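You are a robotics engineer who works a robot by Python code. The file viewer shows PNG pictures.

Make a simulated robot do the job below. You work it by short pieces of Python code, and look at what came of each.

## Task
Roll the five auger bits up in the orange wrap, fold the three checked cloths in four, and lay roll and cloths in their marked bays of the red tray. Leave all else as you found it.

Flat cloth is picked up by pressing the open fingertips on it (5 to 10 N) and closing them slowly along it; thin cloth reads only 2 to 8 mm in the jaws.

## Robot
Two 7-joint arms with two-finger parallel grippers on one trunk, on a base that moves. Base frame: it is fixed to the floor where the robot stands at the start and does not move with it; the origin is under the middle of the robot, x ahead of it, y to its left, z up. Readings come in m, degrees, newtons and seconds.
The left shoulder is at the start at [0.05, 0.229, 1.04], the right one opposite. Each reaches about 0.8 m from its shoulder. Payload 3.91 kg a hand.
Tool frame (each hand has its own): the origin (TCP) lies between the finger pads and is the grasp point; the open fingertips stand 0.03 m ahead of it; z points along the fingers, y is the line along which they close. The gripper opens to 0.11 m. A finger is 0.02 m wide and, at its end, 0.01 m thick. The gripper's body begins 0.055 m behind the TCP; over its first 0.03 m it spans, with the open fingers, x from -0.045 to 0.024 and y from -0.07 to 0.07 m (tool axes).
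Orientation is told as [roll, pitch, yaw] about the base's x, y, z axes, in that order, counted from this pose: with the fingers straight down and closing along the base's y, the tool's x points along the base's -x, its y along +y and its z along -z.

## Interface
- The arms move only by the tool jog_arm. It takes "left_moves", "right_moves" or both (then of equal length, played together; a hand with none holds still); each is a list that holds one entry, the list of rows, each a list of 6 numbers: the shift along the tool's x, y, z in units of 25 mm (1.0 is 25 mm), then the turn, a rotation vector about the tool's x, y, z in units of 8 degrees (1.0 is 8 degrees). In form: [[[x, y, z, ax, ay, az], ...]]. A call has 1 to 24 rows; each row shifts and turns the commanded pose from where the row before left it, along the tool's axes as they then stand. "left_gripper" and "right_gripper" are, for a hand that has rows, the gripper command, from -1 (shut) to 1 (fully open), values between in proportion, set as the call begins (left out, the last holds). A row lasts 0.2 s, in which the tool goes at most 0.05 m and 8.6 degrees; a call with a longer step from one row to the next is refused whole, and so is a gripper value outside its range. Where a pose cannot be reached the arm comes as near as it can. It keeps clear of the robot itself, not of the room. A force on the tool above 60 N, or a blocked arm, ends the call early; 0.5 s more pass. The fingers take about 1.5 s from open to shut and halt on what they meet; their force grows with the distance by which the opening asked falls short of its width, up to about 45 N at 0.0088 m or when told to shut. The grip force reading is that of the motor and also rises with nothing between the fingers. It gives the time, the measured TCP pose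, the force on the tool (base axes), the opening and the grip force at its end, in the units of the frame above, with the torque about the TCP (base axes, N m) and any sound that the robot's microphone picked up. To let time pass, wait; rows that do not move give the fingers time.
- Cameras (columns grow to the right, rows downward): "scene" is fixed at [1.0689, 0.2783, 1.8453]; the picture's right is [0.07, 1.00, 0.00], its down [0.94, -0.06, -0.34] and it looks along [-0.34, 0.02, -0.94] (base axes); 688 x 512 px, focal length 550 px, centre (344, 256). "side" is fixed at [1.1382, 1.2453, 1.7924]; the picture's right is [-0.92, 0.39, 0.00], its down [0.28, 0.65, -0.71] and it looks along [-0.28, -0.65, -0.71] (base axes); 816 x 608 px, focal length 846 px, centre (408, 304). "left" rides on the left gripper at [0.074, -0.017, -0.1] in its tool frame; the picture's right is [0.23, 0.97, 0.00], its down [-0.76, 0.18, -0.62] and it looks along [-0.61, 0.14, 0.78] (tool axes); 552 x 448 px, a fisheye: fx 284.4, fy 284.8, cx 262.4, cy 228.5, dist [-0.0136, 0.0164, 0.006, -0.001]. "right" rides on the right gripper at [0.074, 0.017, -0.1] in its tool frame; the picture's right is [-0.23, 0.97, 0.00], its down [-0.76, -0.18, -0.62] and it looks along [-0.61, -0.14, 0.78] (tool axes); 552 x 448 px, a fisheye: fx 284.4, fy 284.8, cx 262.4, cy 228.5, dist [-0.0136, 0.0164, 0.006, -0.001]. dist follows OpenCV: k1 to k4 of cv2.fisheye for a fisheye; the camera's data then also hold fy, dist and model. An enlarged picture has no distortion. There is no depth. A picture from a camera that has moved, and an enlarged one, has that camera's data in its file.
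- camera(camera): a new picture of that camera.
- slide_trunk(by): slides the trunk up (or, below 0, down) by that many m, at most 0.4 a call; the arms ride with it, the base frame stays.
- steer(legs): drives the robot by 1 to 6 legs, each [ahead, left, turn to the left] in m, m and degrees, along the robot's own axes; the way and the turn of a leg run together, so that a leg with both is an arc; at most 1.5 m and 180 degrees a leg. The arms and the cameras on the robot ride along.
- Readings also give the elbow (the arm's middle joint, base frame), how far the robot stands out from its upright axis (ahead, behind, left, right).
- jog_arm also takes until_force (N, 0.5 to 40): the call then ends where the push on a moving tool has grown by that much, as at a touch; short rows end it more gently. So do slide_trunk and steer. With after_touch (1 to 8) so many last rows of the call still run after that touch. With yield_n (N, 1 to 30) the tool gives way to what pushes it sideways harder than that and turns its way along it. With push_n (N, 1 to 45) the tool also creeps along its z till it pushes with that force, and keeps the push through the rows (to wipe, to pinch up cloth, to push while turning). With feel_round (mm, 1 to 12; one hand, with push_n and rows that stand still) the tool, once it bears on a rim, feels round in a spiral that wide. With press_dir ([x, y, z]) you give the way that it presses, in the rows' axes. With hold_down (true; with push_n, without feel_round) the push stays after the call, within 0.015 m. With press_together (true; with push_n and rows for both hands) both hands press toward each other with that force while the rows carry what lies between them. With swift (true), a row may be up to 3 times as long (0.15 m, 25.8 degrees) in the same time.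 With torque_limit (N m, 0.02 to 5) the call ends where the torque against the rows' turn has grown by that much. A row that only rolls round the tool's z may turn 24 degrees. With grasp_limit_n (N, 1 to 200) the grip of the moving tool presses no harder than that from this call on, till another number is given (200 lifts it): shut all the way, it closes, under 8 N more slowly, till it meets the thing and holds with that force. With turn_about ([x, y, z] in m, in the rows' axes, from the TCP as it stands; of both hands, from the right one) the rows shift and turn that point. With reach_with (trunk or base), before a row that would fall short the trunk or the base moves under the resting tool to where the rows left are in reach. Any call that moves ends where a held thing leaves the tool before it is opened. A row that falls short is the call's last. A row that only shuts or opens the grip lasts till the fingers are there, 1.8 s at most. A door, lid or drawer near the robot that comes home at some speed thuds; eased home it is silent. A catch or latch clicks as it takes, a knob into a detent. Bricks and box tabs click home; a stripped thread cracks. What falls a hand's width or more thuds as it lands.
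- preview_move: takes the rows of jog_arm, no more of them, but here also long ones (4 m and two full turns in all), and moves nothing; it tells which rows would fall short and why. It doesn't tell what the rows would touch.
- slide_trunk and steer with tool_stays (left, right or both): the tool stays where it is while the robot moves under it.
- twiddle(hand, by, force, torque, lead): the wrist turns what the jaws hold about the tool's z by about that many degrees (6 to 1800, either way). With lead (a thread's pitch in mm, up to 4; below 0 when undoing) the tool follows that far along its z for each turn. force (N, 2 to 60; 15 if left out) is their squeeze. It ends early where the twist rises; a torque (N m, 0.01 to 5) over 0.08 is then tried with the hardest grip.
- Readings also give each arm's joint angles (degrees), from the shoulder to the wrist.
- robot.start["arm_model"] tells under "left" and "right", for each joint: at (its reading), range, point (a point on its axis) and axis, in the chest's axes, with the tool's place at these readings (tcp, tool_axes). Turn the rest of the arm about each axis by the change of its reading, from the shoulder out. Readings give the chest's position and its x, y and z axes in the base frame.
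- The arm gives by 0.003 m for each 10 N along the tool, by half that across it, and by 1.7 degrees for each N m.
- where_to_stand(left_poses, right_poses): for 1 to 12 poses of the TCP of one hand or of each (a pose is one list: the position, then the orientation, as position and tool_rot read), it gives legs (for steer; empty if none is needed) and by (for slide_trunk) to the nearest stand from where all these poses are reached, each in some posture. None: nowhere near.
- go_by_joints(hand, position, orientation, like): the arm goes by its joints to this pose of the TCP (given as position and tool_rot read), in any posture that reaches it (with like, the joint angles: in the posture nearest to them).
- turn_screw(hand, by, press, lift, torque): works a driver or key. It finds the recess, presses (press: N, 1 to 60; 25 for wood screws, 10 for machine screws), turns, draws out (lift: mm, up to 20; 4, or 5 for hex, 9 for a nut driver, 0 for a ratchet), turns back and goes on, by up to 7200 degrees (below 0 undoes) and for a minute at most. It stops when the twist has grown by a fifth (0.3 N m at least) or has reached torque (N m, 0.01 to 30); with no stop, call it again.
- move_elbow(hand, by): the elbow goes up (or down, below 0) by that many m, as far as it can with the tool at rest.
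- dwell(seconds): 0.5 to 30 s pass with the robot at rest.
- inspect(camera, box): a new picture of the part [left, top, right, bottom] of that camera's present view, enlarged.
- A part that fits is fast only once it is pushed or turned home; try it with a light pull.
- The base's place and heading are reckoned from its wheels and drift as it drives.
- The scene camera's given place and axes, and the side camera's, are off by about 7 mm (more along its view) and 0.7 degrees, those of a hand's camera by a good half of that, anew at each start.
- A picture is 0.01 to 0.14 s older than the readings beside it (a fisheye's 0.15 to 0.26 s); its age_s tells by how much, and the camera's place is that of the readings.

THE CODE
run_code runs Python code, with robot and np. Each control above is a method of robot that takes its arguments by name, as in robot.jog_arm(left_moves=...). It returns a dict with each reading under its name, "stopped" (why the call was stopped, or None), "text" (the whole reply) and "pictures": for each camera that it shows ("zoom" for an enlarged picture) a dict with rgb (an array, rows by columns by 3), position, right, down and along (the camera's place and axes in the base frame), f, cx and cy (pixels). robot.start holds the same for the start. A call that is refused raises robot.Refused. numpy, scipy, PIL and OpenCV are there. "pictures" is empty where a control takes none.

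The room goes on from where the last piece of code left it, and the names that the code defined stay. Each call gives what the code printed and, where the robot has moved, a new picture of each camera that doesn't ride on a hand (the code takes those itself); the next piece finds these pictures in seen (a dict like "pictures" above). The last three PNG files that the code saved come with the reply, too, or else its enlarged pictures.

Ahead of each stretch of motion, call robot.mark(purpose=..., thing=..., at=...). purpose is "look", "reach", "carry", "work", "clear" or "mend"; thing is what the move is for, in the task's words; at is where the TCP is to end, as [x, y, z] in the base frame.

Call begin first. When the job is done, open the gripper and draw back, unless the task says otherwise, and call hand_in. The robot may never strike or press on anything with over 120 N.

Request:
begin()

```text
The code runs in /workdir/runs/start0.
time_s: 0.0
left_position: [0.4498, 0.3151, 1.0393]
left_tool_rot: [0.0, -0.5, 0.1]
left_contact_force: [0.0, 0.0, 0.0]
left_ft_torque: [0.0, 0.0, 0.0]
left_grip_width: 0.11
left_grasp_force: 0.0
left_joint angles: [-33.9, 131.2, 45.4, 93.0, 123.0, -91.0, 30.7]
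left_elbow: [0.1811, 0.4532, 1.2111]
right_position: [0.4139, -0.041, 0.9826]
right_tool_rot: [-0.1, 0.1, -0.1]
right_contact_force: [0.0, 0.0, 0.0]
right_ft_torque: [0.0, 0.0, 0.0]
right_grip_width: 0.11
right_grasp_force: 0.1
right_joint angles: [103.9, 21.6, -82.6, 97.8, -75.2, 100.6, -101.4]
right_elbow: [0.336, -0.325, 1.113]
trunk travel left (down, up): [-0.26, 0.243]
robot x, y, heading: [0.0008, -0.0022, -0.2]
stands out: [0.49, 0.3, 0.53, 0.39]
chest position: [0.0001, 0.0001, 1.04]
chest axes: [[1.0, 0.0, 0.0], [0.0, 1.0, 0.0], [0.0, 0.0, 1.0]]
at 0 s; pictures: scene, side
```

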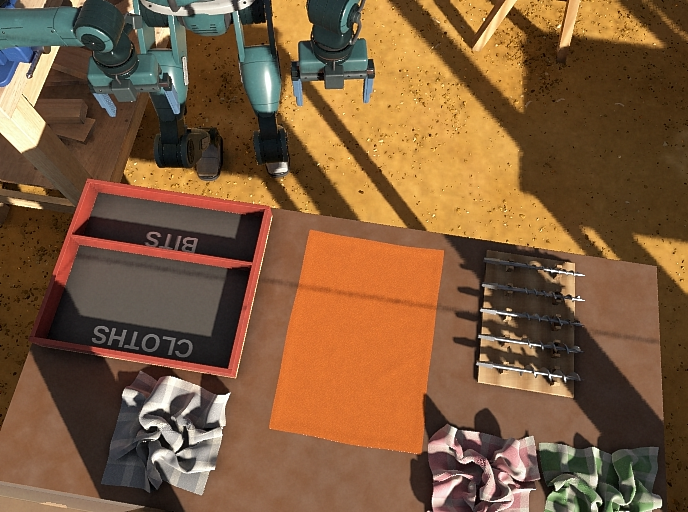

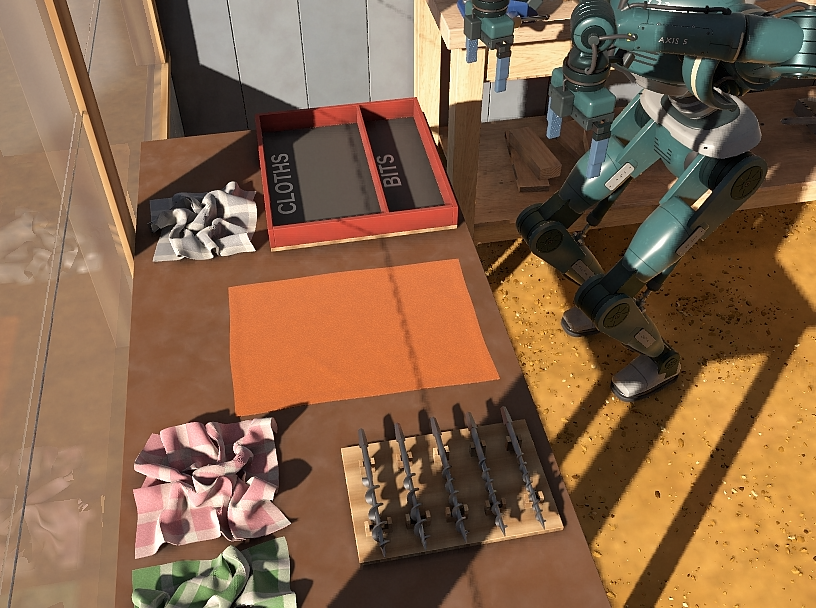

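```python
import json
print({k:(v if k not in('pictures','text') else None) for k,v in robot.start.items()})
for k,p in robot.start['pictures'].items():
    print(k,{a:b for a,b in p.items() if a!='rgb'})
from PIL import Image
r=robot.inspect(camera='scene',box=[400,210,688,512])
print({a:b for a,b in r['pictures']['zoom'].items() if a!='rgb'}, r['pictures']['zoom']['rgb'].shape)
print(r['text'])
r=robot.inspect(camera='scene',box=[10,160,300,512])
r=robot.inspect(camera='side',box=[100,380,600,608])
```

```text
{'stopped': None, 'text': None, 'time_s': 0.0, 'left_position': [0.4498, 0.3151, 1.0393], 'left_tool_rot': [0.0, -0.5, 0.1], 'left_contact_force': [0.0, 0.0, 0.0], 'left_ft_torque': [0.0, 0.0, 0.0], 'left_grip_width': 0.11, 'left_grasp_force': 0.0, 'left_joint angles': [-33.9, 131.2, 45.4, 93.0, 123.0, -91.0, 30.7], 'left_elbow': [0.1811, 0.4532, 1.2111], 'right_position': [0.4139, -0.041, 0.9826], 'right_tool_rot': [-0.1, 0.1, -0.1], 'right_contact_force': [0.0, 0.0, 0.0], 'right_ft_torque': [0.0, 0.0, 0.0], 'right_grip_width': 0.11, 'right_grasp_force': 0.1, 'right_joint angles': [103.9, 21.6, -82.6, 97.8, -75.2, 100.6, -101.4], 'right_elbow': [0.336, -0.325, 1.113], 'trunk travel left (down, up)': [-0.26, 0.243], 'robot x, y, heading': [0.0008, -0.0022, -0.2], 'stands out': [0.49, 0.3, 0.53, 0.39], 'chest position': [0.0001, 0.0001, 1.04], 'chest axes': [[1.0, 0.0, 0.0], [0.0, 1.0, 0.0], [0.0, 0.0, 1.0]], 'pictures': None, 'arm_model': {'left': {'at': [-33.87, 131.22, 45.43, 93.0, 123.01, -90.99, 30.65], 'range': [[-66.0, 170.0], [-23.0, 147.0], [-147.0, 147.0], [2.0, 144.0], [-164.0, 164.0], [-115.0, 115.0], [-172.0, 172.0]], 'point': [[0.05, 0.1646, 0.0], [0.05, 0.229, 0.0], [0.0842, 0.2989, 0.0509], [0.1815, 0.4528, 0.1707], [0.2724, 0.4185, 0.1841], [0.448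, 0.3148, 0.1892], [0.4485, 0.3149, 0.1342]], 'axis': [[0.0, -1.0, 0.0], [0.8303, 0.0, -0.5573], [-0.3672, -0.7521, -0.5472], [0.2974, 0.4625, -0.8353], [-0.8609, 0.5082, -0.0251], [-0.5083, -0.8612, -0.0055], [-0.0096, -0.0008, 1.0]], 'slides': [False, False, False, False, False, False, False], 'tcp': [0.4498, 0.315, -0.0008], 'tool_axes': [[-1.0, -0.0018, -0.0096], [-0.0018, 1.0, 0.0008], [0.0096, 0.0008, -1.0]]}, 'right': {'at': [103.87, 21.61, -82.56, 97.84, -75.17, 100.56, -101.41], 'range': [[-66.0, 170.0], [-23.0, 147.0], [-147.0, 147.0], [2.0, 144.0], [-164.0, 164.0], [-115.0, 115.0], [-172.0, 172.0]], 'point': [[0.05, -0.1646, 0.0], [0.05, -0.229, 0.0], [0.1339, -0.2633, 0.0207], [0.3363, -0.3247, 0.0734], [0.374, -0.237, 0.0957], [0.4142, -0.0405, 0.1326], [0.4141, -0.0406, 0.0776]], 'axis': [[0.0, -1.0, 0.0], [0.2398, 0.0, -0.9708], [0.9026, -0.3683, 0.2229], [-0.284, -0.1203, 0.9512], [0.1974, 0.9635, 0.1808], [-0.9797, 0.2003, 0.0019], [-0.0023, -0.0021, -1.0]], 'slides': [False, False, False, False, False, False, False], 'tcp': [0.4138, -0.0409, -0.0574], 'tool_axes': [[-1.0, 0.0025, 0.0023], [0.0025, 1.0, -0.0021], [-0.0023, -0.0021, -1.0]]}}}
scene {'position': array([1.0689, 0.2783, 1.8453]), 'right': array([0.0682, 0.9977, 0.    ]), 'down': array([ 0.937 , -0.0641, -0.3434]), 'along': array([-0.3426,  0.0234, -0.9392]), 'f': 550.1, 'cx': 344.0, 'cy': 256.0, 'age_s': 0.049}
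right {'position': array([ 0.3411, -0.0233,  1.0839]), 'right': array([ 0.2293,  0.9734, -0.0043]), 'down': array([ 0.7643, -0.1773,  0.62  ]), 'along': array([ 0.6027, -0.1454, -0.7846]), 'f': 284.4, 'cx': 262.4, 'cy': 228.5, 'fy': 284.8, 'dist': array([-0.0136,  0.0164,  0.006 , -0.001 ]), 'model': 'fisheye', 'age_s': 0.234}
left {'position': array([0.3758, 0.2972, 1.1387]), 'right': array([-0.2293,  0.9733, -0.0021]), 'down': array([0.7568, 0.1797, 0.6285]), 'along': array([ 0.6121,  0.1425, -0.7778]), 'f': 284.4, 'cx': 262.4, 'cy': 228.5, 'fy': 284.8, 'dist': array([-0.0136,  0.0164,  0.006 , -0.001 ]), 'model': 'fisheye', 'age_s': 0.184}
side {'position': array([1.1382, 1.2453, 1.7924]), 'right': array([-0.9192,  0.3939,  0.    ]), 'down': array([ 0.2778,  0.6483, -0.7089]), 'along': array([-0.2792, -0.6516, -0.7053]), 'f': 846.2, 'cx': 408.0, 'cy': 304.0, 'age_s': 0.101}
{'position': array([1.0689, 0.2783, 1.8453]), 'right': array([0.0682, 0.9977, 0.    ]), 'down': array([ 0.937 , -0.0641, -0.3434]), 'along': array([-0.3426,  0.0234, -0.9392]), 'f': 932.6, 'cx': 104.8, 'cy': 78.0, 'age_s': 0.049} (512, 688, 3)
1.70 times; it has an f, cx and cy of its own
at 0 s; pictures: 002_zoom.png, 003_zoom.png, 004_zoom.png
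```

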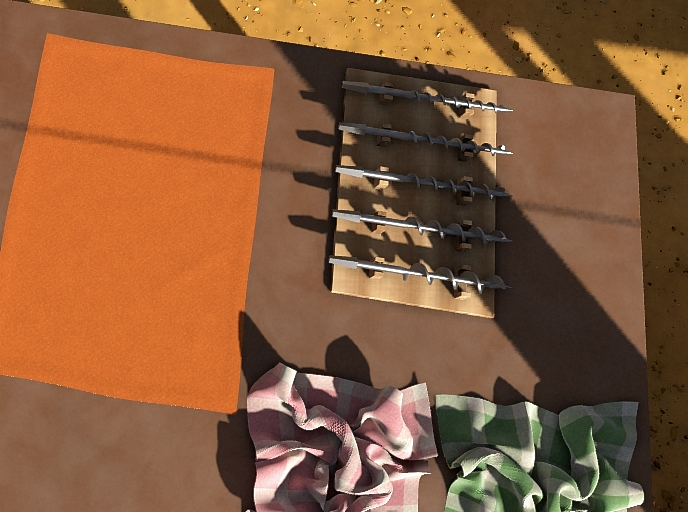

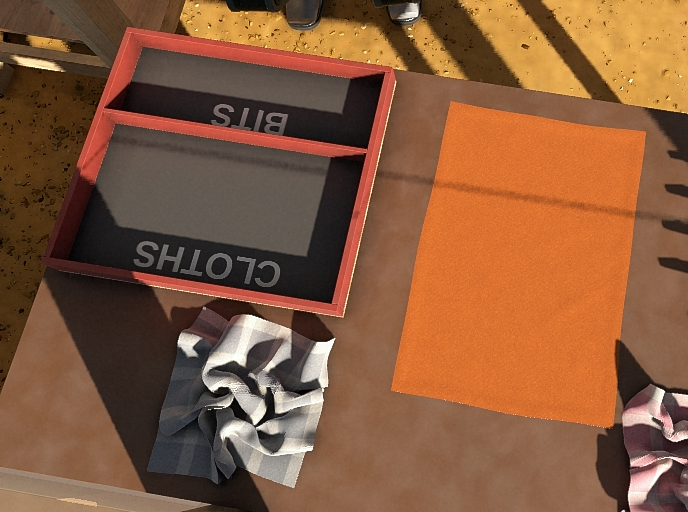

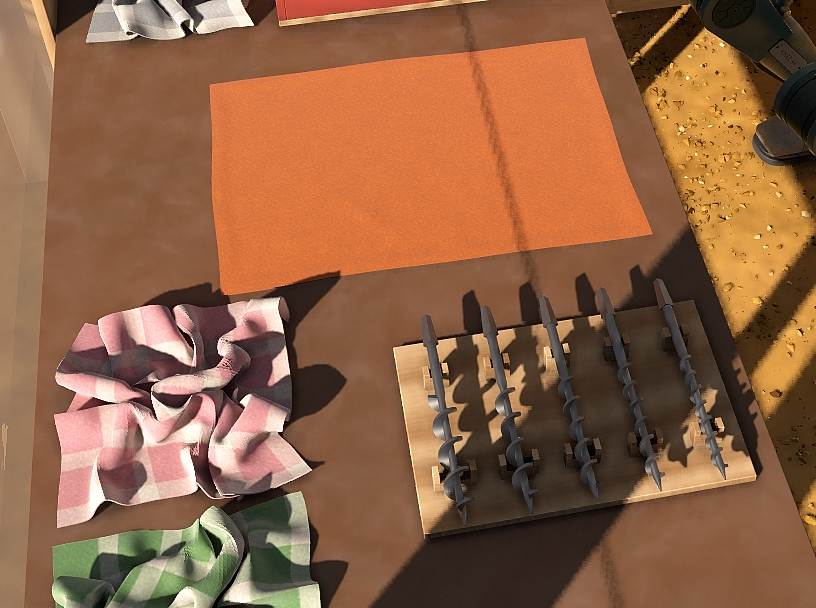

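```python
import cv2
from scipy.spatial.transform import Rotation as Rot
np.set_printoptions(precision=4,suppress=True,linewidth=160)
def ray(p,u,v):
    if p.get('model')=='fisheye':
        K=np.array([[p['f'],0,p['cx']],[0,p['fy'],p['cy']],[0,0,1]])
        xy=cv2.fisheye.undistortPoints(np.array([[[u,v]]],float),K,np.array(p['dist'],float)).ravel()
        x,y=xy
    else:
        x=(u-p['cx'])/p['f']; y=(v-p['cy'])/p.get('fy',p['f'])
    d=np.array(p['along'])+x*np.array(p['right'])+y*np.array(p['down'])
    return np.array(p['position']),d/np.linalg.norm(d)
def onz(p,u,v,z):
    o,d=ray(p,u,v); return o+d*(z-o[2])/d[2]
def proj(p,P):
    P=np.atleast_2d(np.array(P,float))-p['position']
    c=np.stack([P@p['right'],P@p['down'],P@p['along']],1)
    if p.get('model')=='fisheye':
        K=np.array([[p['f'],0,p['cx']],[0,p['fy'],p['cy']],[0,0,1]])
        uv,_=cv2.fisheye.projectPoints(c.reshape(-1,1,3),np.zeros(3),np.zeros(3),K,np.array(p['dist'],float))
        return uv.reshape(-1,2).squeeze()
    return np.stack([p['cx']+p['f']*c[:,0]/c[:,2],p['cy']+p.get('fy',p['f'])*c[:,1]/c[:,2]],1).squeeze()
def tri(*obs):
    A=np.zeros((3,3));b=np.zeros(3);R=[]
    for p,u,v in obs:
        o,d=ray(p,u,v);M=np.eye(3)-np.outer(d,d);A+=M;b+=M@o;R.append((o,M))
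    X=np.linalg.solve(A,b)
    return X,max(np.linalg.norm(M@(X-o)) for o,M in R)
S=robot.start['pictures']
sc,sd=S['scene'],S['side']
for n,a,b in [('wrap near-right',(309.5,230.5),(458,259.5)),('wrap near-left',(443.5,250.5),(499,379)),('wrap far-right',(270.5,428),(229,287)),('wrap far-left',(422.5,452),(236,415)),
 ('tray nr',(87,179),(416,97.5)),('tray nl',(272,206),(458,205)),('tray fr',(31,340),(257,114)),('tray fl',(236,374),(269.5,228)),
 ('rack nl',(573,261),(565,528)),('rack fl',(573,396),(360,562)),('rack fr',(477,381),(341,448))]:
    print(n,tri((sc,*a),(sd,*b)))
Image.fromarray(S['left']['rgb']).save('l.png');Image.fromarray(S['right']['rgb']).save('r.png')
```

```text
wrap near-right (array([0.6119, 0.2366, 0.7741]), np.float64(0.0038749000941329242))
wrap near-left (array([0.6744, 0.5136, 0.7727]), np.float64(0.004919434455822921))
wrap far-right (array([1.0072, 0.1457, 0.7765]), np.float64(0.0017578008142228342))
wrap far-left (array([1.0685, 0.4223, 0.7765]), np.float64(0.0014316357670892624))
tray nr (array([ 0.4921, -0.2173,  0.8269]), np.float64(0.0008528302496698819))
tray nl (array([0.5804, 0.1659, 0.8373]), np.float64(0.003373542429600599))
tray fr (array([ 0.8236, -0.2921,  0.8245]), np.float64(1.5887981902018636e-05))
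tray fl (array([0.9121, 0.0932, 0.8375]), np.float64(0.0025762153379483327))
rack nl (array([0.7139, 0.7798, 0.7701]), np.float64(0.005934438661115345))
rack fl (array([0.9855, 0.7193, 0.775 ]), np.float64(0.0044467575638154734))
rack fr (array([0.9463, 0.5414, 0.7768]), np.float64(0.0037176753626606183))
at 0 s; pictures: l.png, r.png
```

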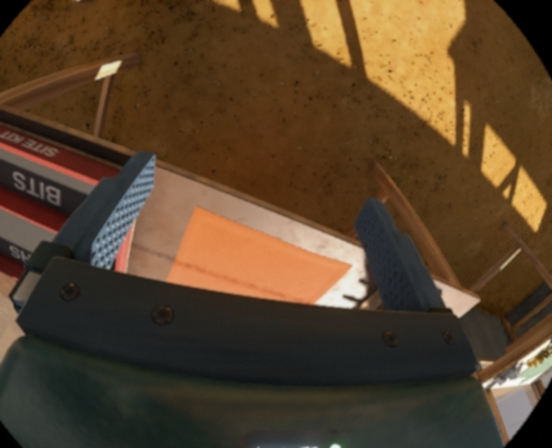

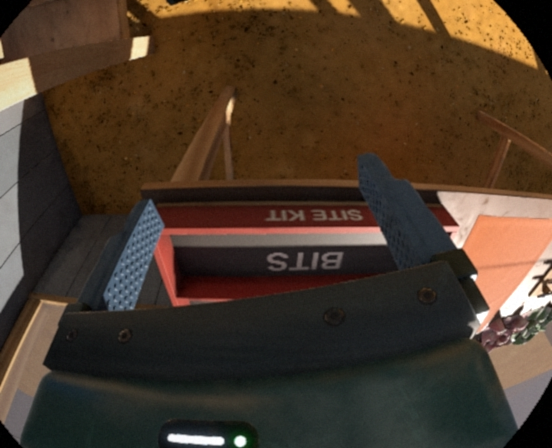

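```python
def ortho(p,z,u0,u1,v0,v1,res=0.0015,th=None,grid=0.05):
    # picture: up = +u (away from robot), left = +v
    th=TH if th is None else th
    us=np.arange(u1,u0,-res); vs=np.arange(v1,v0,-res)
    U,V=np.meshgrid(us,vs,indexing='ij')
    c,s=np.cos(th),np.sin(th)
    P=np.stack([c*U-s*V,s*U+c*V,np.full_like(U,z)],-1).reshape(-1,3)
    uv=proj(p,P).reshape(U.shape+(2,)).astype(np.float32)
    im=cv2.remap(p['rgb'],uv[...,0]-0.5*(p.get('model')!='fisheye'),uv[...,1]-0.5*(p.get('model')!='fisheye'),cv2.INTER_CUBIC)
    im=np.ascontiguousarray(im)
    if grid:
        ov=im.copy()
        for u in np.arange(np.ceil(u0/grid)*grid,u1,grid):
            y=int(round((u1-u)/res)); cv2.line(ov,(0,y),(im.shape[1],y),(0,255,255),1)
        for v in np.arange(np.ceil(v0/grid)*grid,v1,grid):
            x=int(round((v1-v)/res)); cv2.line(ov,(x,0),(x,im.shape[0]),(0,255,255),1)
        im=cv2.addWeighted(ov,0.25,im,0.75,0)
        for u in np.arange(np.ceil(u0/grid)*grid,u1,grid):
            y=int(round((u1-u)/res)); cv2.putText(im,'%.2f'%u,(2,y-2),0,0.38,(255,255,0),1)
        for v in np.arange(np.ceil(v0/grid)*grid,v1,grid):
            x=int(round((v1-v)/res)); cv2.putText(im,'%.2f'%v,(x-14,im.shape[0]-4),0,0.33,(255,255,0),1)
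    return im
TH=np.radians(-12.8)
def T2B(u,v,z):
    c,s=np.cos(TH),np.sin(TH); return np.array([c*u-s*v,s*u+c*v,z])
def B2T(P):
    c,s=np.cos(TH),np.sin(TH); return np.array([c*P[0]+s*P[1],-s*P[0]+c*P[1],P[2]])
Image.fromarray(ortho(sc,0.775,0.4,1.3,-0.25,1.25,0.00125)).save('o1.png')
Image.fromarray(ortho(sd,0.775,0.4,1.3,-0.25,1.25,0.00125)).save('o2.png')
```

```text
at 0 s; pictures: o1.png, o2.png
```

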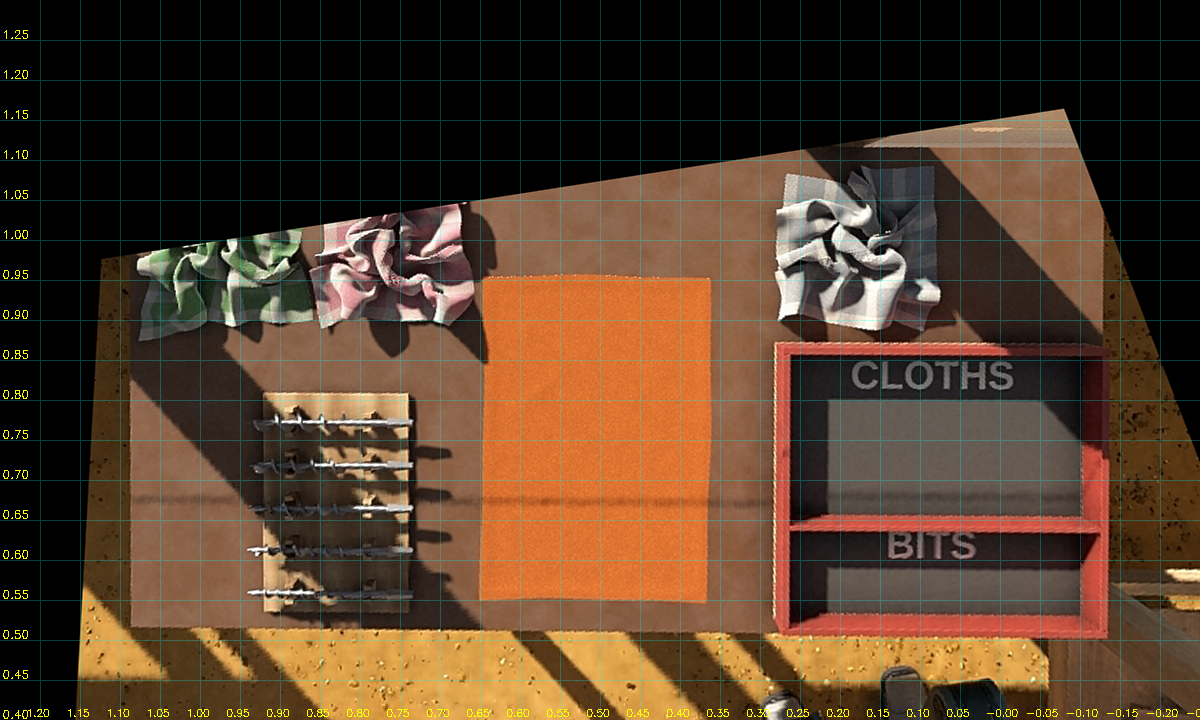

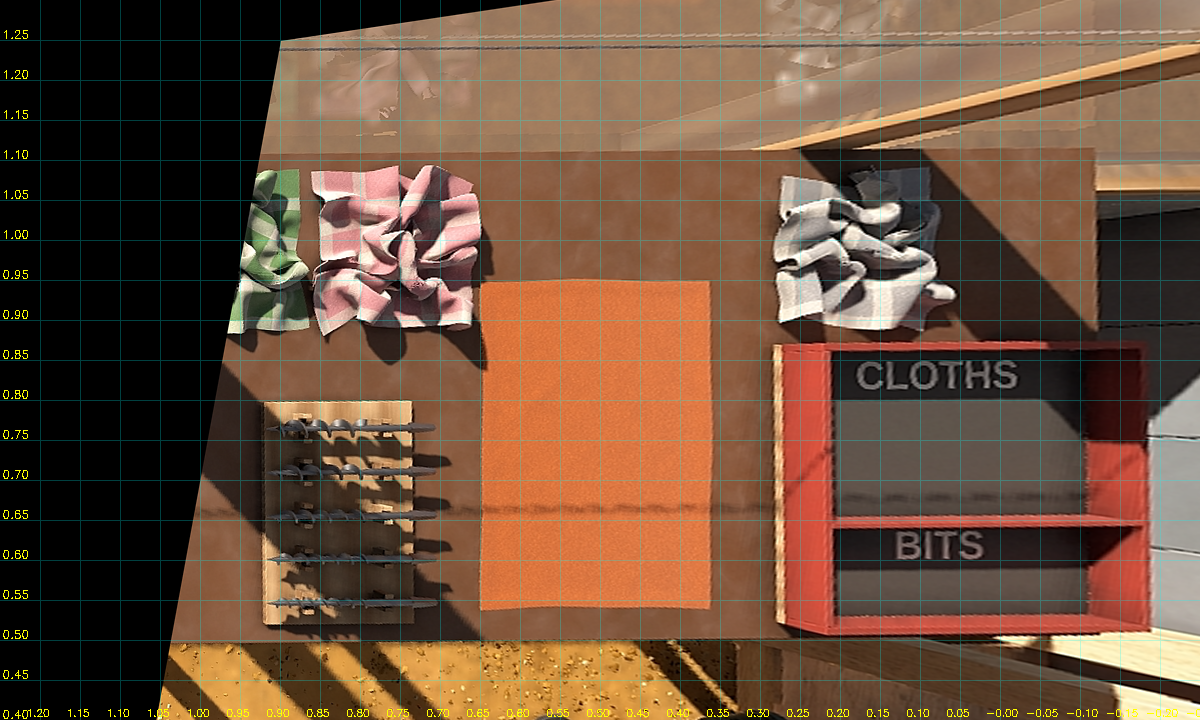

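```python
Z={}
Z['bits_sc']=robot.inspect(camera='scene',box=[455,245,615,405])['pictures']['zoom']
Z['bits_sd']=robot.inspect(camera='side',box=[330,390,580,575])['pictures']['zoom']
Z['pink_sd']=robot.inspect(camera='side',box=[100,400,330,608])['pictures']['zoom']
```

```text
at 0 s; pictures: 005_zoom.png, 006_zoom.png, 007_zoom.png
```

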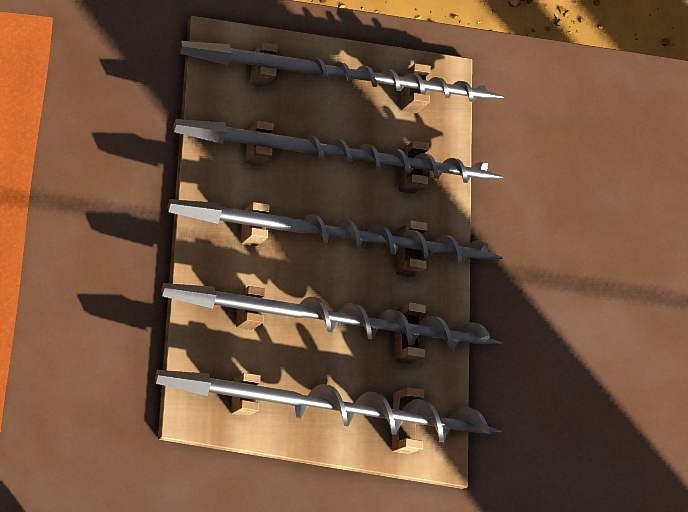

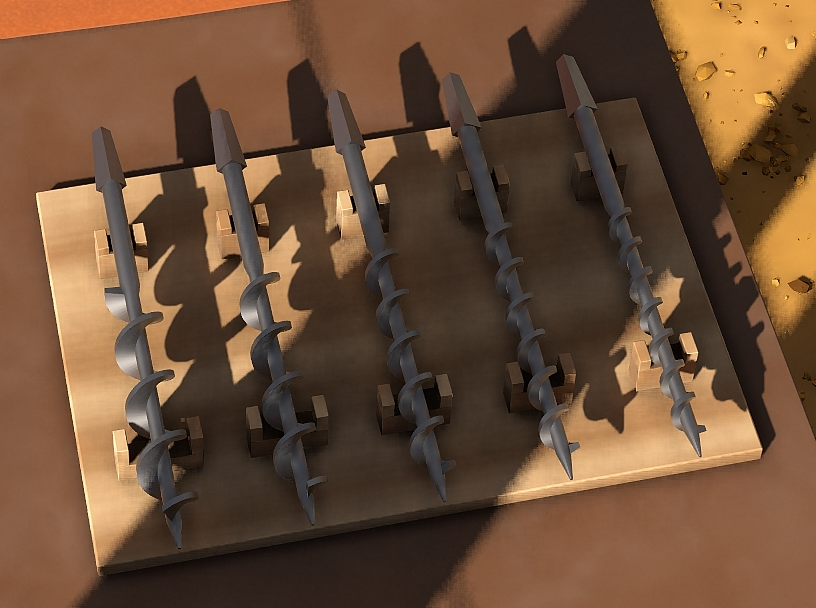

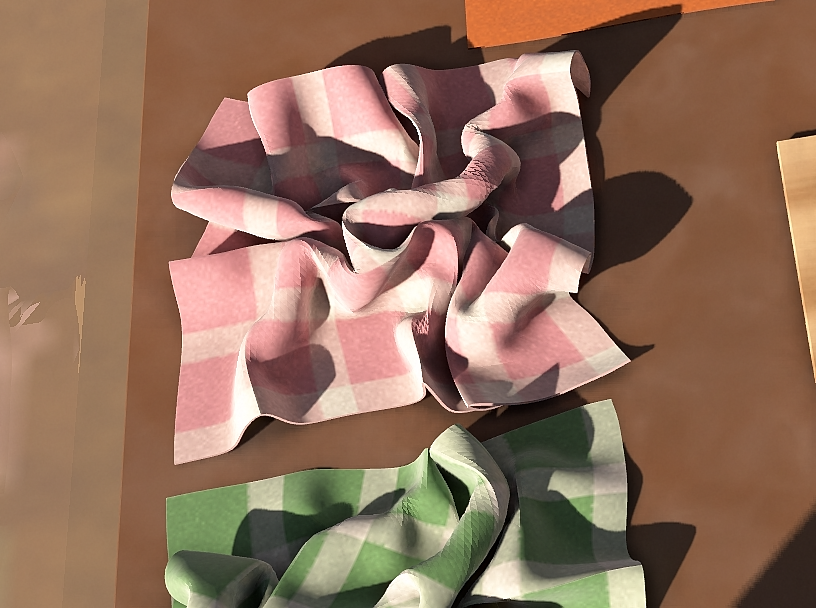

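```python
a,b=Z['bits_sc'],Z['bits_sd']
tang_a=[(181,47),(175,126),(169,206),(163,290),(157,377)]
tip_a=[(504,97),(503,177),(502,258),(501,343),(501,432)]
tang_b=[(565,58),(451,77),(336,94),(218,112),(101,131)]
tip_b=[(700,458),(572,480),(445,503),(313,527),(180,550)]
for i in range(5):
    X,e=tri((a,*tang_a[i]),(b,*tang_b[i]));Y,e2=tri((a,*tip_a[i]),(b,*tip_b[i]))
    print(i,B2T(X),round(e,4),B2T(Y),round(e2,4),np.linalg.norm(X-Y))
for n,pa,pb in [('nr',(191,17),(636,98)),('nl',(473,59),(761,449)),('fl',(468,488),(102,568)),('fr',(160,438),(36,193))]:
    X,e=tri((a,*pa),(b,*pb));print(n,B2T(X),e)
Z['h_sc']=robot.inspect(camera='scene',box=[270,20,400,120])['pictures']['zoom']
Z['h_sd']=robot.inspect(camera='side',box=[450,20,670,190])['pictures']['zoom']
Z['h2_sc']=robot.inspect(camera='scene',box=[70,30,200,130])['pictures']['zoom']
```

```text
0 [0.5619 0.7287 0.8034] 0.0062 [0.5609 0.9318 0.7987] 0.0073 0.20315261261913684
1 [0.6145 0.7287 0.8022] 0.0059 [0.6136 0.9315 0.7982] 0.007 0.20282551106637006
2 [0.6667 0.7286 0.8024] 0.0054 [0.6652 0.9315 0.7972] 0.0066 0.2029867310556335
3 [0.7198 0.7286 0.8024] 0.0048 [0.718  0.9315 0.7962] 0.0059 0.20295790089892823
4 [0.7723 0.7289 0.8018] 0.0047 [0.7711 0.9316 0.7963] 0.0057 0.20280939497246803
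nr [0.5298 0.7389 0.7789] 0.0068878998642641675
nl [0.5292 0.9208 0.777 ] 0.00757186435696535
fl [0.8021 0.9216 0.7736] 0.006321868772920065
fr [0.8036 0.7386 0.7768] 0.0044372125646684685
at 0 s; pictures: 008_zoom.png, 009_zoom.png, 010_zoom.png
```

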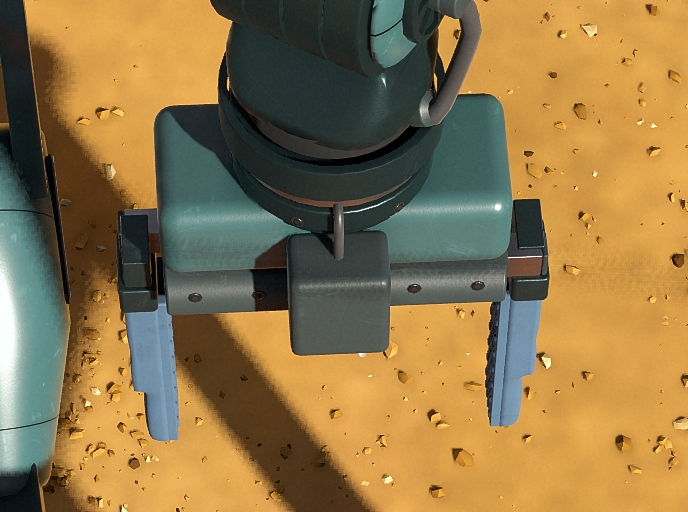

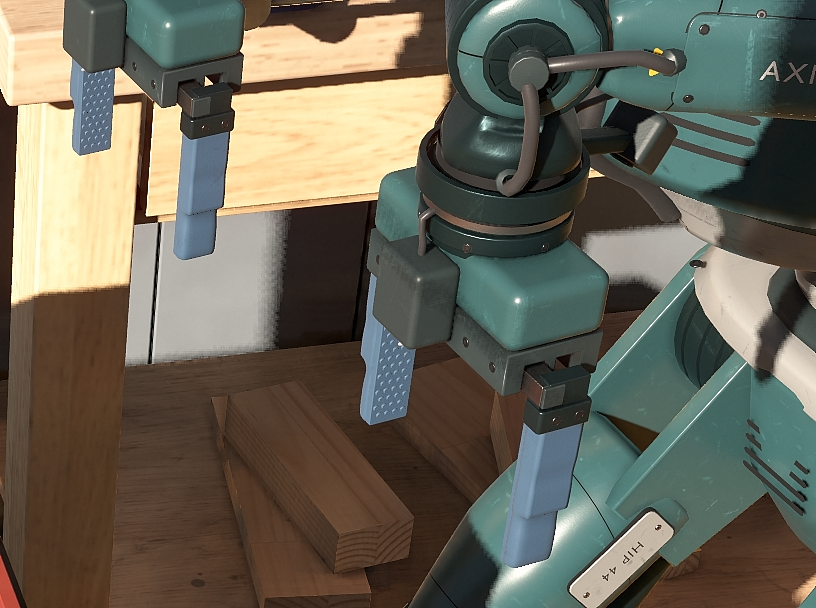

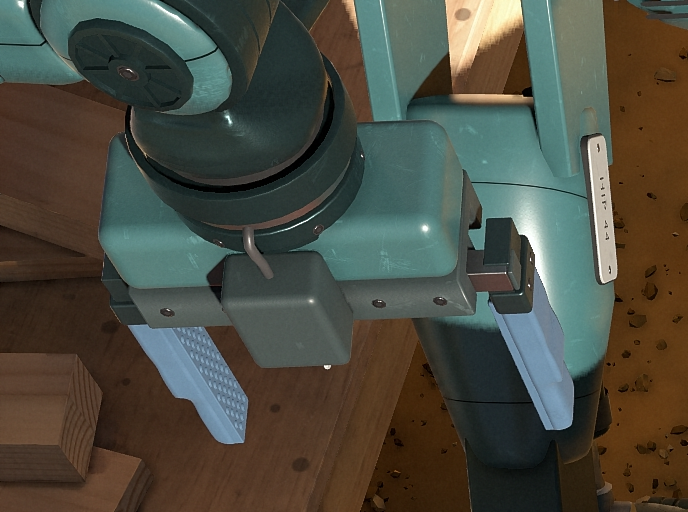

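```python
R0=np.diag([-1.,1,-1])
def rpy2R(r): return Rot.from_euler('xyz',r,degrees=True).as_matrix()@R0
def R2rpy(R): return Rot.from_matrix(R@R0).as_euler('xyz',degrees=True)
st=dict(robot.start)
def pose(h,s=None):
    s=st if s is None else s
    return np.array(s[h+'_position'],float),rpy2R(s[h+'_tool_rot'])
def tipcorners(h,s=None):
    s=st if s is None else s
    p,R=pose(h,s);w=s[h+'_grip_width']/2
    return [np.array([p+R@np.array([x,sg*y,0.03]) for x,y in[(-.01,w),(.01,w),(.01,w+.01),(-.01,w+.01)]]) for sg in(1,-1)]
def overlay(p,polys,col=(255,0,0)):
    im=np.ascontiguousarray(p['rgb'].copy())
    for P in polys:
        uv=np.atleast_2d(proj(p,P))
        cv2.polylines(im,[np.round(uv*16).astype(np.int32)],True,col,1,cv2.LINE_AA,4)
    return im
ims=[overlay(Z[k],tipcorners('left')+tipcorners('right')) for k in('h_sc','h_sd','h2_sc')]
A=np.vstack([ims[0][330:500,100:600],ims[2][330:500,130:630]])
Image.fromarray(A).resize((1000,680),Image.BICUBIC).save('a.png')
Image.fromarray(ims[1]).save('b.png')
```

```text
at 0 s; pictures: a.png, b.png
```

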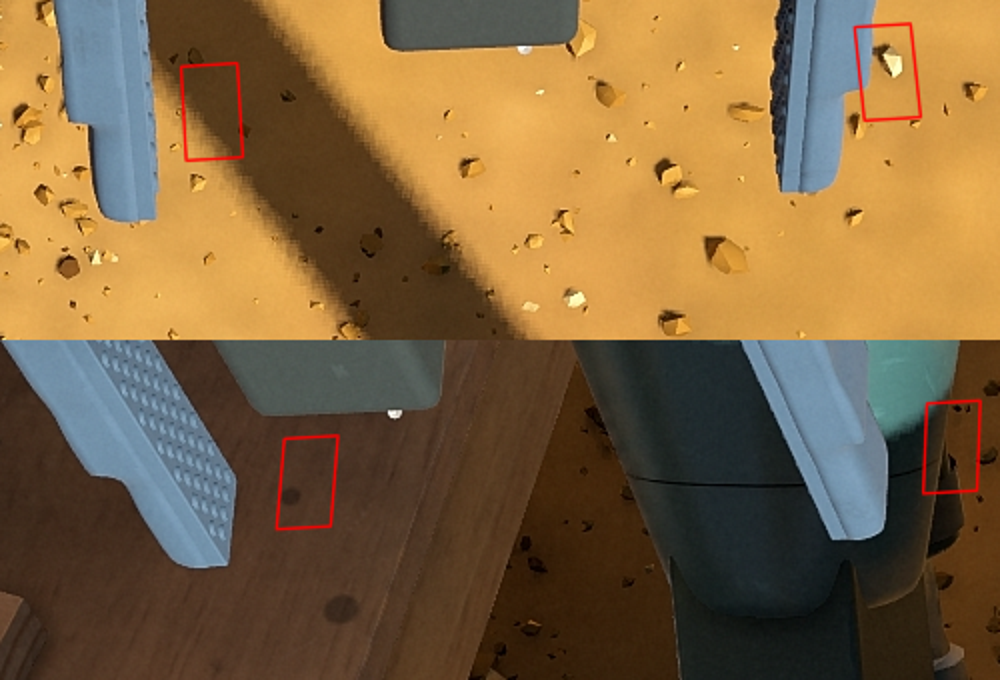

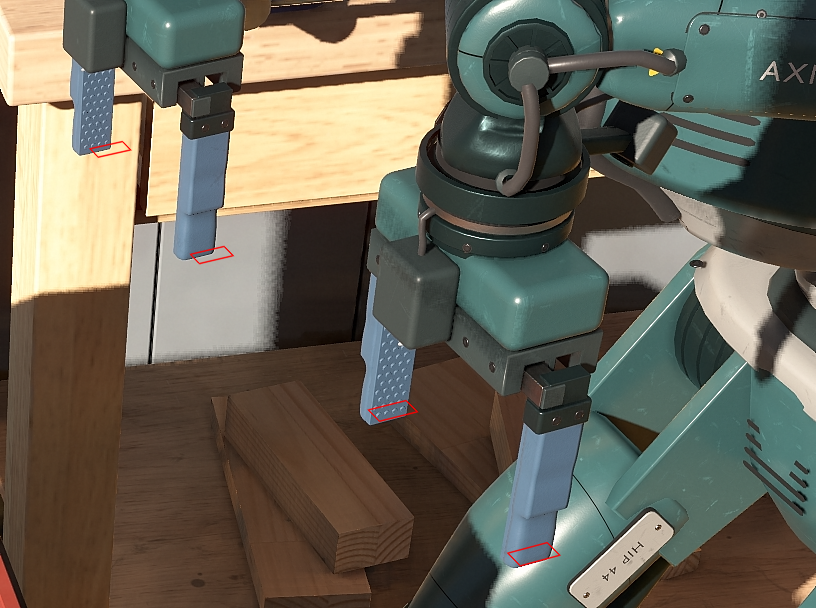

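```python
from scipy.optimize import least_squares
def corr(p,x):
    q=dict(p);Rr=Rot.from_rotvec(x[3:6]).as_matrix()
    q['position']=np.array(p['position'])+x[:3]
    for k in('right','down','along'): q[k]=Rr@np.array(p[k])
    return q
def tippt(h,sg,x,yo,s):
    p,R=pose(h,s);return p+R@np.array([x,sg*(s[h+'_grip_width']/2+yo),0.03])
s0=dict(robot.start)
# (cam, pic, uv, world point, group)
FO=[('scene',Z['h_sc'],(178.5,440),tippt('left',-1,-.01,0,s0),'L0'),('scene',Z['h_sc'],(490.5,425.5),tippt('left',1,-.01,0,s0),'L0'),
('scene',Z['h2_sc'],(244.5,443),tippt('right',-1,-.01,0,s0),'R0'),('scene',Z['h2_sc'],(248,397),tippt('right',-1,.01,0,s0),'R0'),('scene',Z['h2_sc'],(546.5,430),tippt('right',1,-.01,0,s0),'R0'),
('side',Z['h_sd'],(369,424),tippt('left',-1,-.01,0,s0),'L0'),('side',Z['h_sd'],(407,416),tippt('left',-1,.01,0,s0),'L0'),
('side',Z['h_sd'],(512,568),tippt('left',1,-.01,.01,s0),'L0'),('side',Z['h_sd'],(552,558),tippt('left',1,.01,.01,s0),'L0'),
('side',Z['h_sd'],(79,156),tippt('right',-1,-.01,0,s0),'R0'),('side',Z['h_sd'],(111,149),tippt('right',-1,.01,0,s0),'R0'),
('side',Z['h_sd'],(181,260),tippt('right',1,-.01,.01,s0),'R0'),('side',Z['h_sd'],(213,253),tippt('right',1,.01,.01,s0),'R0')]
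# ties: (pic a, uv, pic b, uv, level group)
TIES=[(sc,(309.5,230.5),sd,(458,259.5),'tab'),(sc,(443.5,250.5),sd,(499,379),'tab'),(sc,(270.5,428),sd,(229,287),'tab'),(sc,(422.5,452),sd,(236,415),'tab')]
for i in range(5):
    TIES+=[(a,tang_a[i],b,tang_b[i],None),(a,tip_a[i],b,tip_b[i],None)]
for pa,pb in [((191,17),(636,98)),((473,59),(761,449)),((468,488),(102,568)),((160,438),(36,193))]: TIES.append((a,pa,b,pb,'rack'))
Z['tr_sc']=robot.inspect(camera='scene',box=[20,170,290,385])['pictures']['zoom']
Z['tr_sd']=robot.inspect(camera='side',box=[240,85,480,265])['pictures']['zoom']
print('legs',B2T(onz(S['right'],232,90,0)),B2T(onz(S['left'],135,58,0)),B2T(onz(S['left'],378,162,0)),B2T(onz(S['right'],480,112,0)))
print('horse',onz(sc,475,47,0),onz(sc,563,62,0))
print('toe',onz(sc,277,177,0.02),onz(sd,618,395,0.02))
Image.fromarray(Z['tr_sc']['rgb']).save('a.png');Image.fromarray(Z['tr_sd']['rgb']).save('b.png')
```

```text
legs [ 0.5336 -0.0672  0.    ] [ 0.5663 -0.0669  0.    ] [0.5379 1.0814 0.    ] [0.5222 1.0397 0.    ]
horse [-0.488   0.9294  0.    ] [-0.388  1.278  0.   ]
toe [0.0731 0.0959 0.02  ] [0.0554 0.1474 0.02  ]
at 0 s; pictures: a.png, b.png
```

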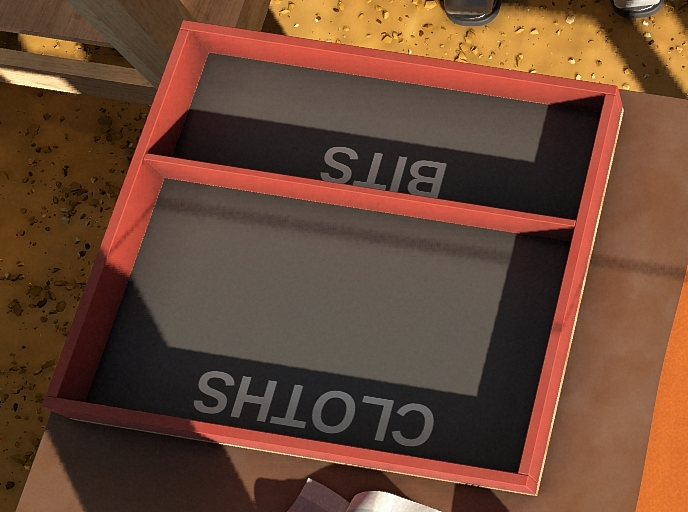

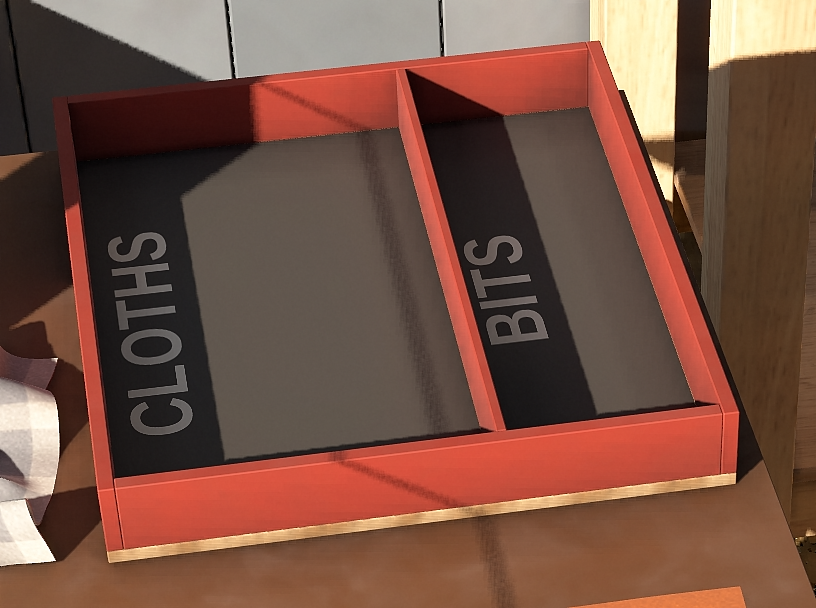

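```python
ta,tb=Z['tr_sc'],Z['tr_sd']
for pa,pb in [((184,20),(599,41)),((619,86),(739,411)),((44,407),(55,98)),((536,493),(101,491))]: TIES.append((ta,pa,tb,pb,'traytop'))
for pa,pb in [((208,53),(588,107)),((163,180),(399,127)),((88,400),(78,161))]: TIES.append((ta,pa,tb,pb,'trayfloor'))
GP={}  # prior sigma for groups
def fit(verbose=True):
    groups=sorted({o[4] for o in FO}); lv=sorted({t[4] for t in TIES if t[4]})
    def res(x):
        c={'scene':x[:6],'side':x[6:12]};r=[]
        for k in c: r+=list(c[k][:3]/0.007)+list(c[k][3:]/np.radians(0.6))
        g={n:x[12+3*i:15+3*i] for i,n in enumerate(groups)}
        for n in g: r+=list(g[n]/np.array(GP.get(n,[0.0025]*3)))
        for cam,p,uv,P,gn in FO:
            o,d=ray(corr(p,c[cam]),*uv);e=P+g[gn]-o;e=e-d*(e@d);r+=list(e/0.001)
        zs={n:[] for n in lv}
        for pa,ua,pb,ub,l in TIES:
            X,e=tri((corr(pa,c['scene']),*ua),(corr(pb,c['side']),*ub));r.append(e/0.0005)
            if l: zs[l].append(X[2])
        for n in lv: r+=list((np.array(zs[n])-np.mean(zs[n]))/0.001)
        return np.array(r)
    s=least_squares(res,np.zeros(12+3*len(groups)),x_scale=0.005)
    if verbose:
        print('cost',s.cost,len(s.fun));print(s.x[:3],np.degrees(s.x[3:6]),s.x[6:9],np.degrees(s.x[9:12]))
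        for i,n in enumerate(groups): print(n,s.x[12+3*i:15+3*i])
    return {'scene':s.x[:6],'side':s.x[6:12]},{n:s.x[12+3*i:15+3*i] for i,n in enumerate(groups)}
CC,GG=fit()
for pa,ua,pb,ub,l in TIES:
    X,e=tri((corr(pa,CC['scene']),*ua),(corr(pb,CC['side']),*ub));print(l,B2T(X),round(e,4))
```

```text
cost 67.57514763433947 97
[-0.0051  0.0039  0.0017] [0.8703 0.3187 0.1475] [ 0.0051  0.     -0.0137] [-0.3945  0.4116 -0.3933]
L0 [-0.0019  0.     -0.0022]
R0 [ 0.0019 -0.0005  0.0038]
tab [0.5398 0.3849 0.7944] 0.0006
tab [0.54   0.6646 0.7942] 0.0006
tab [0.9374 0.385  0.7969] 0.0
tab [0.9363 0.6635 0.7977] 0.0015
None [0.558  0.7418 0.8243] 0.0001
None [0.5583 0.9419 0.8228] 0.0003
None [0.6096 0.742  0.8231] 0.0002
None [0.6099 0.9418 0.8224] 0.0002
None [0.6609 0.7419 0.8232] 0.0
None [0.6604 0.9418 0.8215] 0.0001
None [0.7129 0.742  0.8233] 0.0002
None [0.712  0.9419 0.8206] 0.0003
None [0.7643 0.7424 0.8226] 0.0001
None [0.7639 0.9421 0.8207] 0.0
rack [0.5266 0.752  0.801 ] 0.0005
rack [0.5271 0.9311 0.8018] 0.0002
rack [0.794  0.9322 0.7989] 0.0009
rack [0.7949 0.7521 0.7989] 0.0
traytop [ 0.5237 -0.0718  0.8498] 0.0
traytop [0.523  0.3049 0.8481] 0.0001
traytop [ 0.8596 -0.0737  0.8455] 0.0003
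traytop [0.8613 0.3119 0.849 ] 0.0026
trayfloor [ 0.5318 -0.066   0.8069] 0.0004
trayfloor [ 0.6523 -0.0673  0.8051] 0.001
trayfloor [ 0.8476 -0.0625  0.808 ] 0.0031
at 0 s; pictures: none, as the robot has not moved
```

```python
AM=robot.start['arm_model']
def fk(h,q):
    m=AM[h];R=np.eye(3);t=np.zeros(3);ax=[];pt=[]
    for i in range(7):
        a_=np.array(m['axis'][i]);a_=a_/np.linalg.norm(a_);p_=np.array(m['point'][i])
        ax.append(R@a_);pt.append(R@p_+t)
        Ri=Rot.from_rotvec(a_*np.radians(q[i]-m['at'][i])).as_matrix()
        t=R@(p_-Ri@p_)+t;R=R@Ri
    return R@np.array(m['tcp'])+t,R@np.array(m['tool_axes']).T,np.array(ax),np.array(pt)
def ik(h,p,R,q0,it=60,w=0.15):
    q=np.array(q0,float);rg=np.array(AM[h]['range']);mid=rg.mean(1);half=(rg[:,1]-rg[:,0])/2
    for k in range(it):
        pp,RR,ax,pt=fk(h,q)
        e=np.r_[p-pp,0.3*Rot.from_matrix(R@RR.T).as_rotvec()]
        J=np.vstack([np.cross(ax,pp-pt).T,0.3*ax.T])
        Jp=J.T@np.linalg.inv(J@J.T+1e-4*np.eye(6))
        g=-((q-mid)/half)**7*w*(k<it-8)
        dq=Jp@e+(np.eye(7)-Jp@J)@g
        dq*=min(1,0.3/max(1e-9,abs(dq).max()))
        q=np.clip(q+np.degrees(dq),rg[:,0],rg[:,1])
    pp,RR,ax,pt=fk(h,q)
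    return q,np.linalg.norm(p-pp),np.degrees(Rot.from_matrix(R@RR.T).magnitude()),pt[3]
def Rt(yaw=0,fwd=0,left=0):
    # table-frame tool orientation: yaw about the vertical, then fingers lean to point forward (+u) by fwd, to the left (+v) by left
    return Rot.from_euler('z',yaw,degrees=True).as_matrix().__rmatmul__((Rot.from_euler('y',-fwd,degrees=True)*Rot.from_euler('x',left,degrees=True)).as_matrix())@R0
print(Rt(0,30,0)[:,2],Rt(0,0,30)[:,2],Rt(90)[:,0],Rt(-90)[:,0])
qL=st['left_joint angles'];qR=st['right_joint angles']
for zc in(1.04,1.16):
  base=np.array([0.27,0.525,zc]);print('chest',zc)
  for h,q0,lst in[('left',qL,[(0.558,.81,.845,y,0,0) for y in(90,-90)]+[(0.764,.81,.845,90,0,0),(0.54,.61,.825,90,0,0),(0.54,.61,.825,-90,0,0),(0.68,.58,.83,90,40,0),(0.72,.58,.83,90,-40,0),(0.9,.58,.83,90,-40,0),(0.9,.86,.83,0,0,0)]),
        ('right',qR,[(0.54,.44,.825,y,0,0) for y in(90,-90)]+[(0.68,.5,.83,-90,40,0),(0.72,.5,.83,-90,-40,0),(0.9,.5,.83,-90,-40,0),(0.59,.12,.85,-90,0,0),(0.9,.28,.83,0,0,0)])]:
    for u,v,z,y,f,l in lst:
        q,e,ea,el=ik(h,np.array([u,v,z])-base,Rt(y,f,l),q0,it=120);print(h,(u,v,y,f),q.round(0),round(e,3),round(ea,1),el.round(2))
```

```text
[ 0.5    0.    -0.866] [ 0.     0.5   -0.866] [-0. -1.  0.] [-0.  1.  0.]
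chest 1.04
left (0.558, 0.81, 90, 0) [-22. 121.  11. 140.  99. -60. 147.] 0.0 0.0 [0.13 0.49 0.14]
left (0.558, 0.81, -90, 0) [-25. 115.  16. 140.  97. -66. -32.] 0.0 0.0 [0.13 0.51 0.12]
left (0.764, 0.81, 90, 0) [-56. 139.  38.  93. 116. -63. 124.] 0.0 0.0 [0.26 0.42 0.12]
left (0.54, 0.61, 90, 0) [-65. 147.  61. 137.  93. -63. 172.] 0.022 16.4 [0.3  0.38 0.11]
left (0.54, 0.61, -90, 0) [-66. 147.  64. 137.  93. -66.  14.] 0.026 5.8 [0.3  0.38 0.1 ]
left (0.68, 0.58, 90, 40) [-66. 147.  76. 132.  50. -96. 172.] 0.167 28.1 [0.3  0.38 0.11]
left (0.72, 0.58, 90, -40) [-66. 147.  57.  72. 144. -92. 134.] 0.171 25.1 [0.3  0.38 0.1 ]
left (0.9, 0.58, 90, -40) [ -66.  147.   55.   30.  146. -107.  115.] 0.356 44.0 [0.3  0.38 0.1 ]
left (0.9, 0.86, 0, 0) [-66. 147.  40.  44. 133. -72.   6.] 0.106 12.0 [0.3  0.39 0.09]
right (0.54, 0.44, 90, 0) [  99.   31. -104.  136.  -92.   78. -166.] 0.0 0.0 [ 0.32 -0.37  0.04]
right (0.54, 0.44, -90, 0) [  97.   32. -102.  136.  -92.   80.   14.] 0.0 0.0 [ 0.32 -0.38  0.03]
right (0.68, 0.5, -90, 40) [ 103.   15. -114.  124. -130.   82.   28.] 0.0 0.0 [ 0.35 -0.29  0.06]
right (0.72, 0.5, -90, -40) [  93.    3. -112.   53.  -45.  103.  -43.] 0.0 0.0 [ 0.36 -0.23  0.01]
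right (0.9, 0.5, -90, -40) [ 88. -15. -96.   2. -67. 115. -68.] 0.096 11.7 [ 0.34 -0.13 -0.01]
right (0.59, 0.12, -90, 0) [ 78.  94. -79. 124. -90.  89. -60.] 0.0 0.0 [ 0.05 -0.54  0.  ]
right (0.9, 0.28, 0, 0) [  90.   23.  -95.   44.  -87.   87. -159.] 0.0 0.0 [ 0.34 -0.33 -0.  ]
chest 1.16
left (0.558, 0.81, 90, 0) [-57. 121.  19. 134.  72. -49. 162.] 0.0 0.0 [0.2  0.49 0.08]
left (0.558, 0.81, -90, 0) [-53. 128.  13. 134.  72. -42. -15.] 0.0 0.0 [0.22 0.47 0.1 ]
left (0.764, 0.81, 90, 0) [-66. 147.  28.  89. 118. -44. 123.] 0.019 2.0 [0.3  0.39 0.09]
left (0.54, 0.61, 90, 0) [-66. 147.  55. 133.  72. -66. 172.] 0.15 27.1 [0.3  0.38 0.1 ]
left (0.54, 0.61, -90, 0) [-66. 147.  46. 132.  69. -52.  26.] 0.113 18.6 [0.3  0.39 0.1 ]
left (0.68, 0.58, 90, 40) [ -66.  147.   70.  133.   39. -105.  172.] 0.301 40.0 [0.3  0.38 0.1 ]
left (0.72, 0.58, 90, -40) [-66. 147.  47.  72. 145. -78. 127.] 0.237 32.2 [0.3  0.39 0.1 ]
left (0.9, 0.58, 90, -40) [-66. 147.  48.  35. 149. -94. 112.] 0.402 47.8 [0.3  0.39 0.1 ]
left (0.9, 0.86, 0, 0) [-66. 147.  30.  47. 142. -57.   3.] 0.194 20.2 [0.3  0.39 0.09]
right (0.54, 0.44, 90, 0) [  92.   24. -125.  129. -111.   62. -160.] 0.0 0.0 [ 0.34 -0.34  0.  ]
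right (0.54, 0.44, -90, 0) [  73.   32. -106.  129. -117.   80.   11.] 0.0 0.0 [ 0.31 -0.38 -0.09]
right (0.68, 0.5, -90, 40) [  86.   12. -124.  115. -148.   79.   33.] 0.0 0.0 [ 0.36 -0.28 -0.03]
right (0.72, 0.5, -90, -40) [  76.   -2. -106.   38.  -60.  100.  -51.] 0.0 0.0 [ 0.35 -0.2  -0.08]
right (0.9, 0.5, -90, -40) [ 79. -15. -96.   2. -71. 111. -71.] 0.129 7.2 [ 0.34 -0.13 -0.06]
right (0.59, 0.12, -90, 0) [  61.   89.  -85.  119. -103.   70.  -58.] 0.0 0.0 [ 0.07 -0.54 -0.01]
right (0.9, 0.28, 0, 0) [  77.   17.  -92.   32.  -92.   76. -165.] 0.0 0.0 [ 0.34 -0.3  -0.07]
at 0 s; pictures: none, as the robot has not moved
```

```python
rng=np.random.default_rng(0)
base=np.array([0.27,0.525,1.10])
rg=np.array(AM['left']['range'])
for y in(90,-90):
    sols=[]
    for k in range(40):
        q,e,ea,el=ik('left',np.array([0.558,.81,.93])-base,Rt(y),rng.uniform(rg[:,0],rg[:,1]),it=100)
        if e<1e-3 and ea<0.5:
            key=(q[1]>90,q[2]>0,q[5]>0)
            if key not in [s[0] for s in sols]: sols.append((key,q.round(0),el.round(2)))
    for s in sols: print(y,s[1],s[2])
```

```text
90 [ 63.  79. -57. 140. -88.  98. -31.] [ 0.12  0.53 -0.02]
90 [-20. 115.  17. 140. -78.  69. -34.] [0.11 0.51 0.12]
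90 [101.  81. -97. 140.  94. -91. 149.] [0.12 0.53 0.01]
90 [-20. 114.  18. 140. 102. -70. 146.] [0.11 0.51 0.12]
-90 [ 85.  81. -80. 140. -86.  94. 149.] [ 0.12  0.53 -0.  ]
-90 [ 99.  81. -95. 140.  94. -92. -31.] [0.12 0.53 0.01]
-90 [-19. 116.  15. 140. 103. -68. -34.] [0.11 0.5  0.13]
-90 [-15. 123.  10. 140. -74.  61. 143.] [0.12 0.49 0.16]
at 0 s; pictures: none, as the robot has not moved
```

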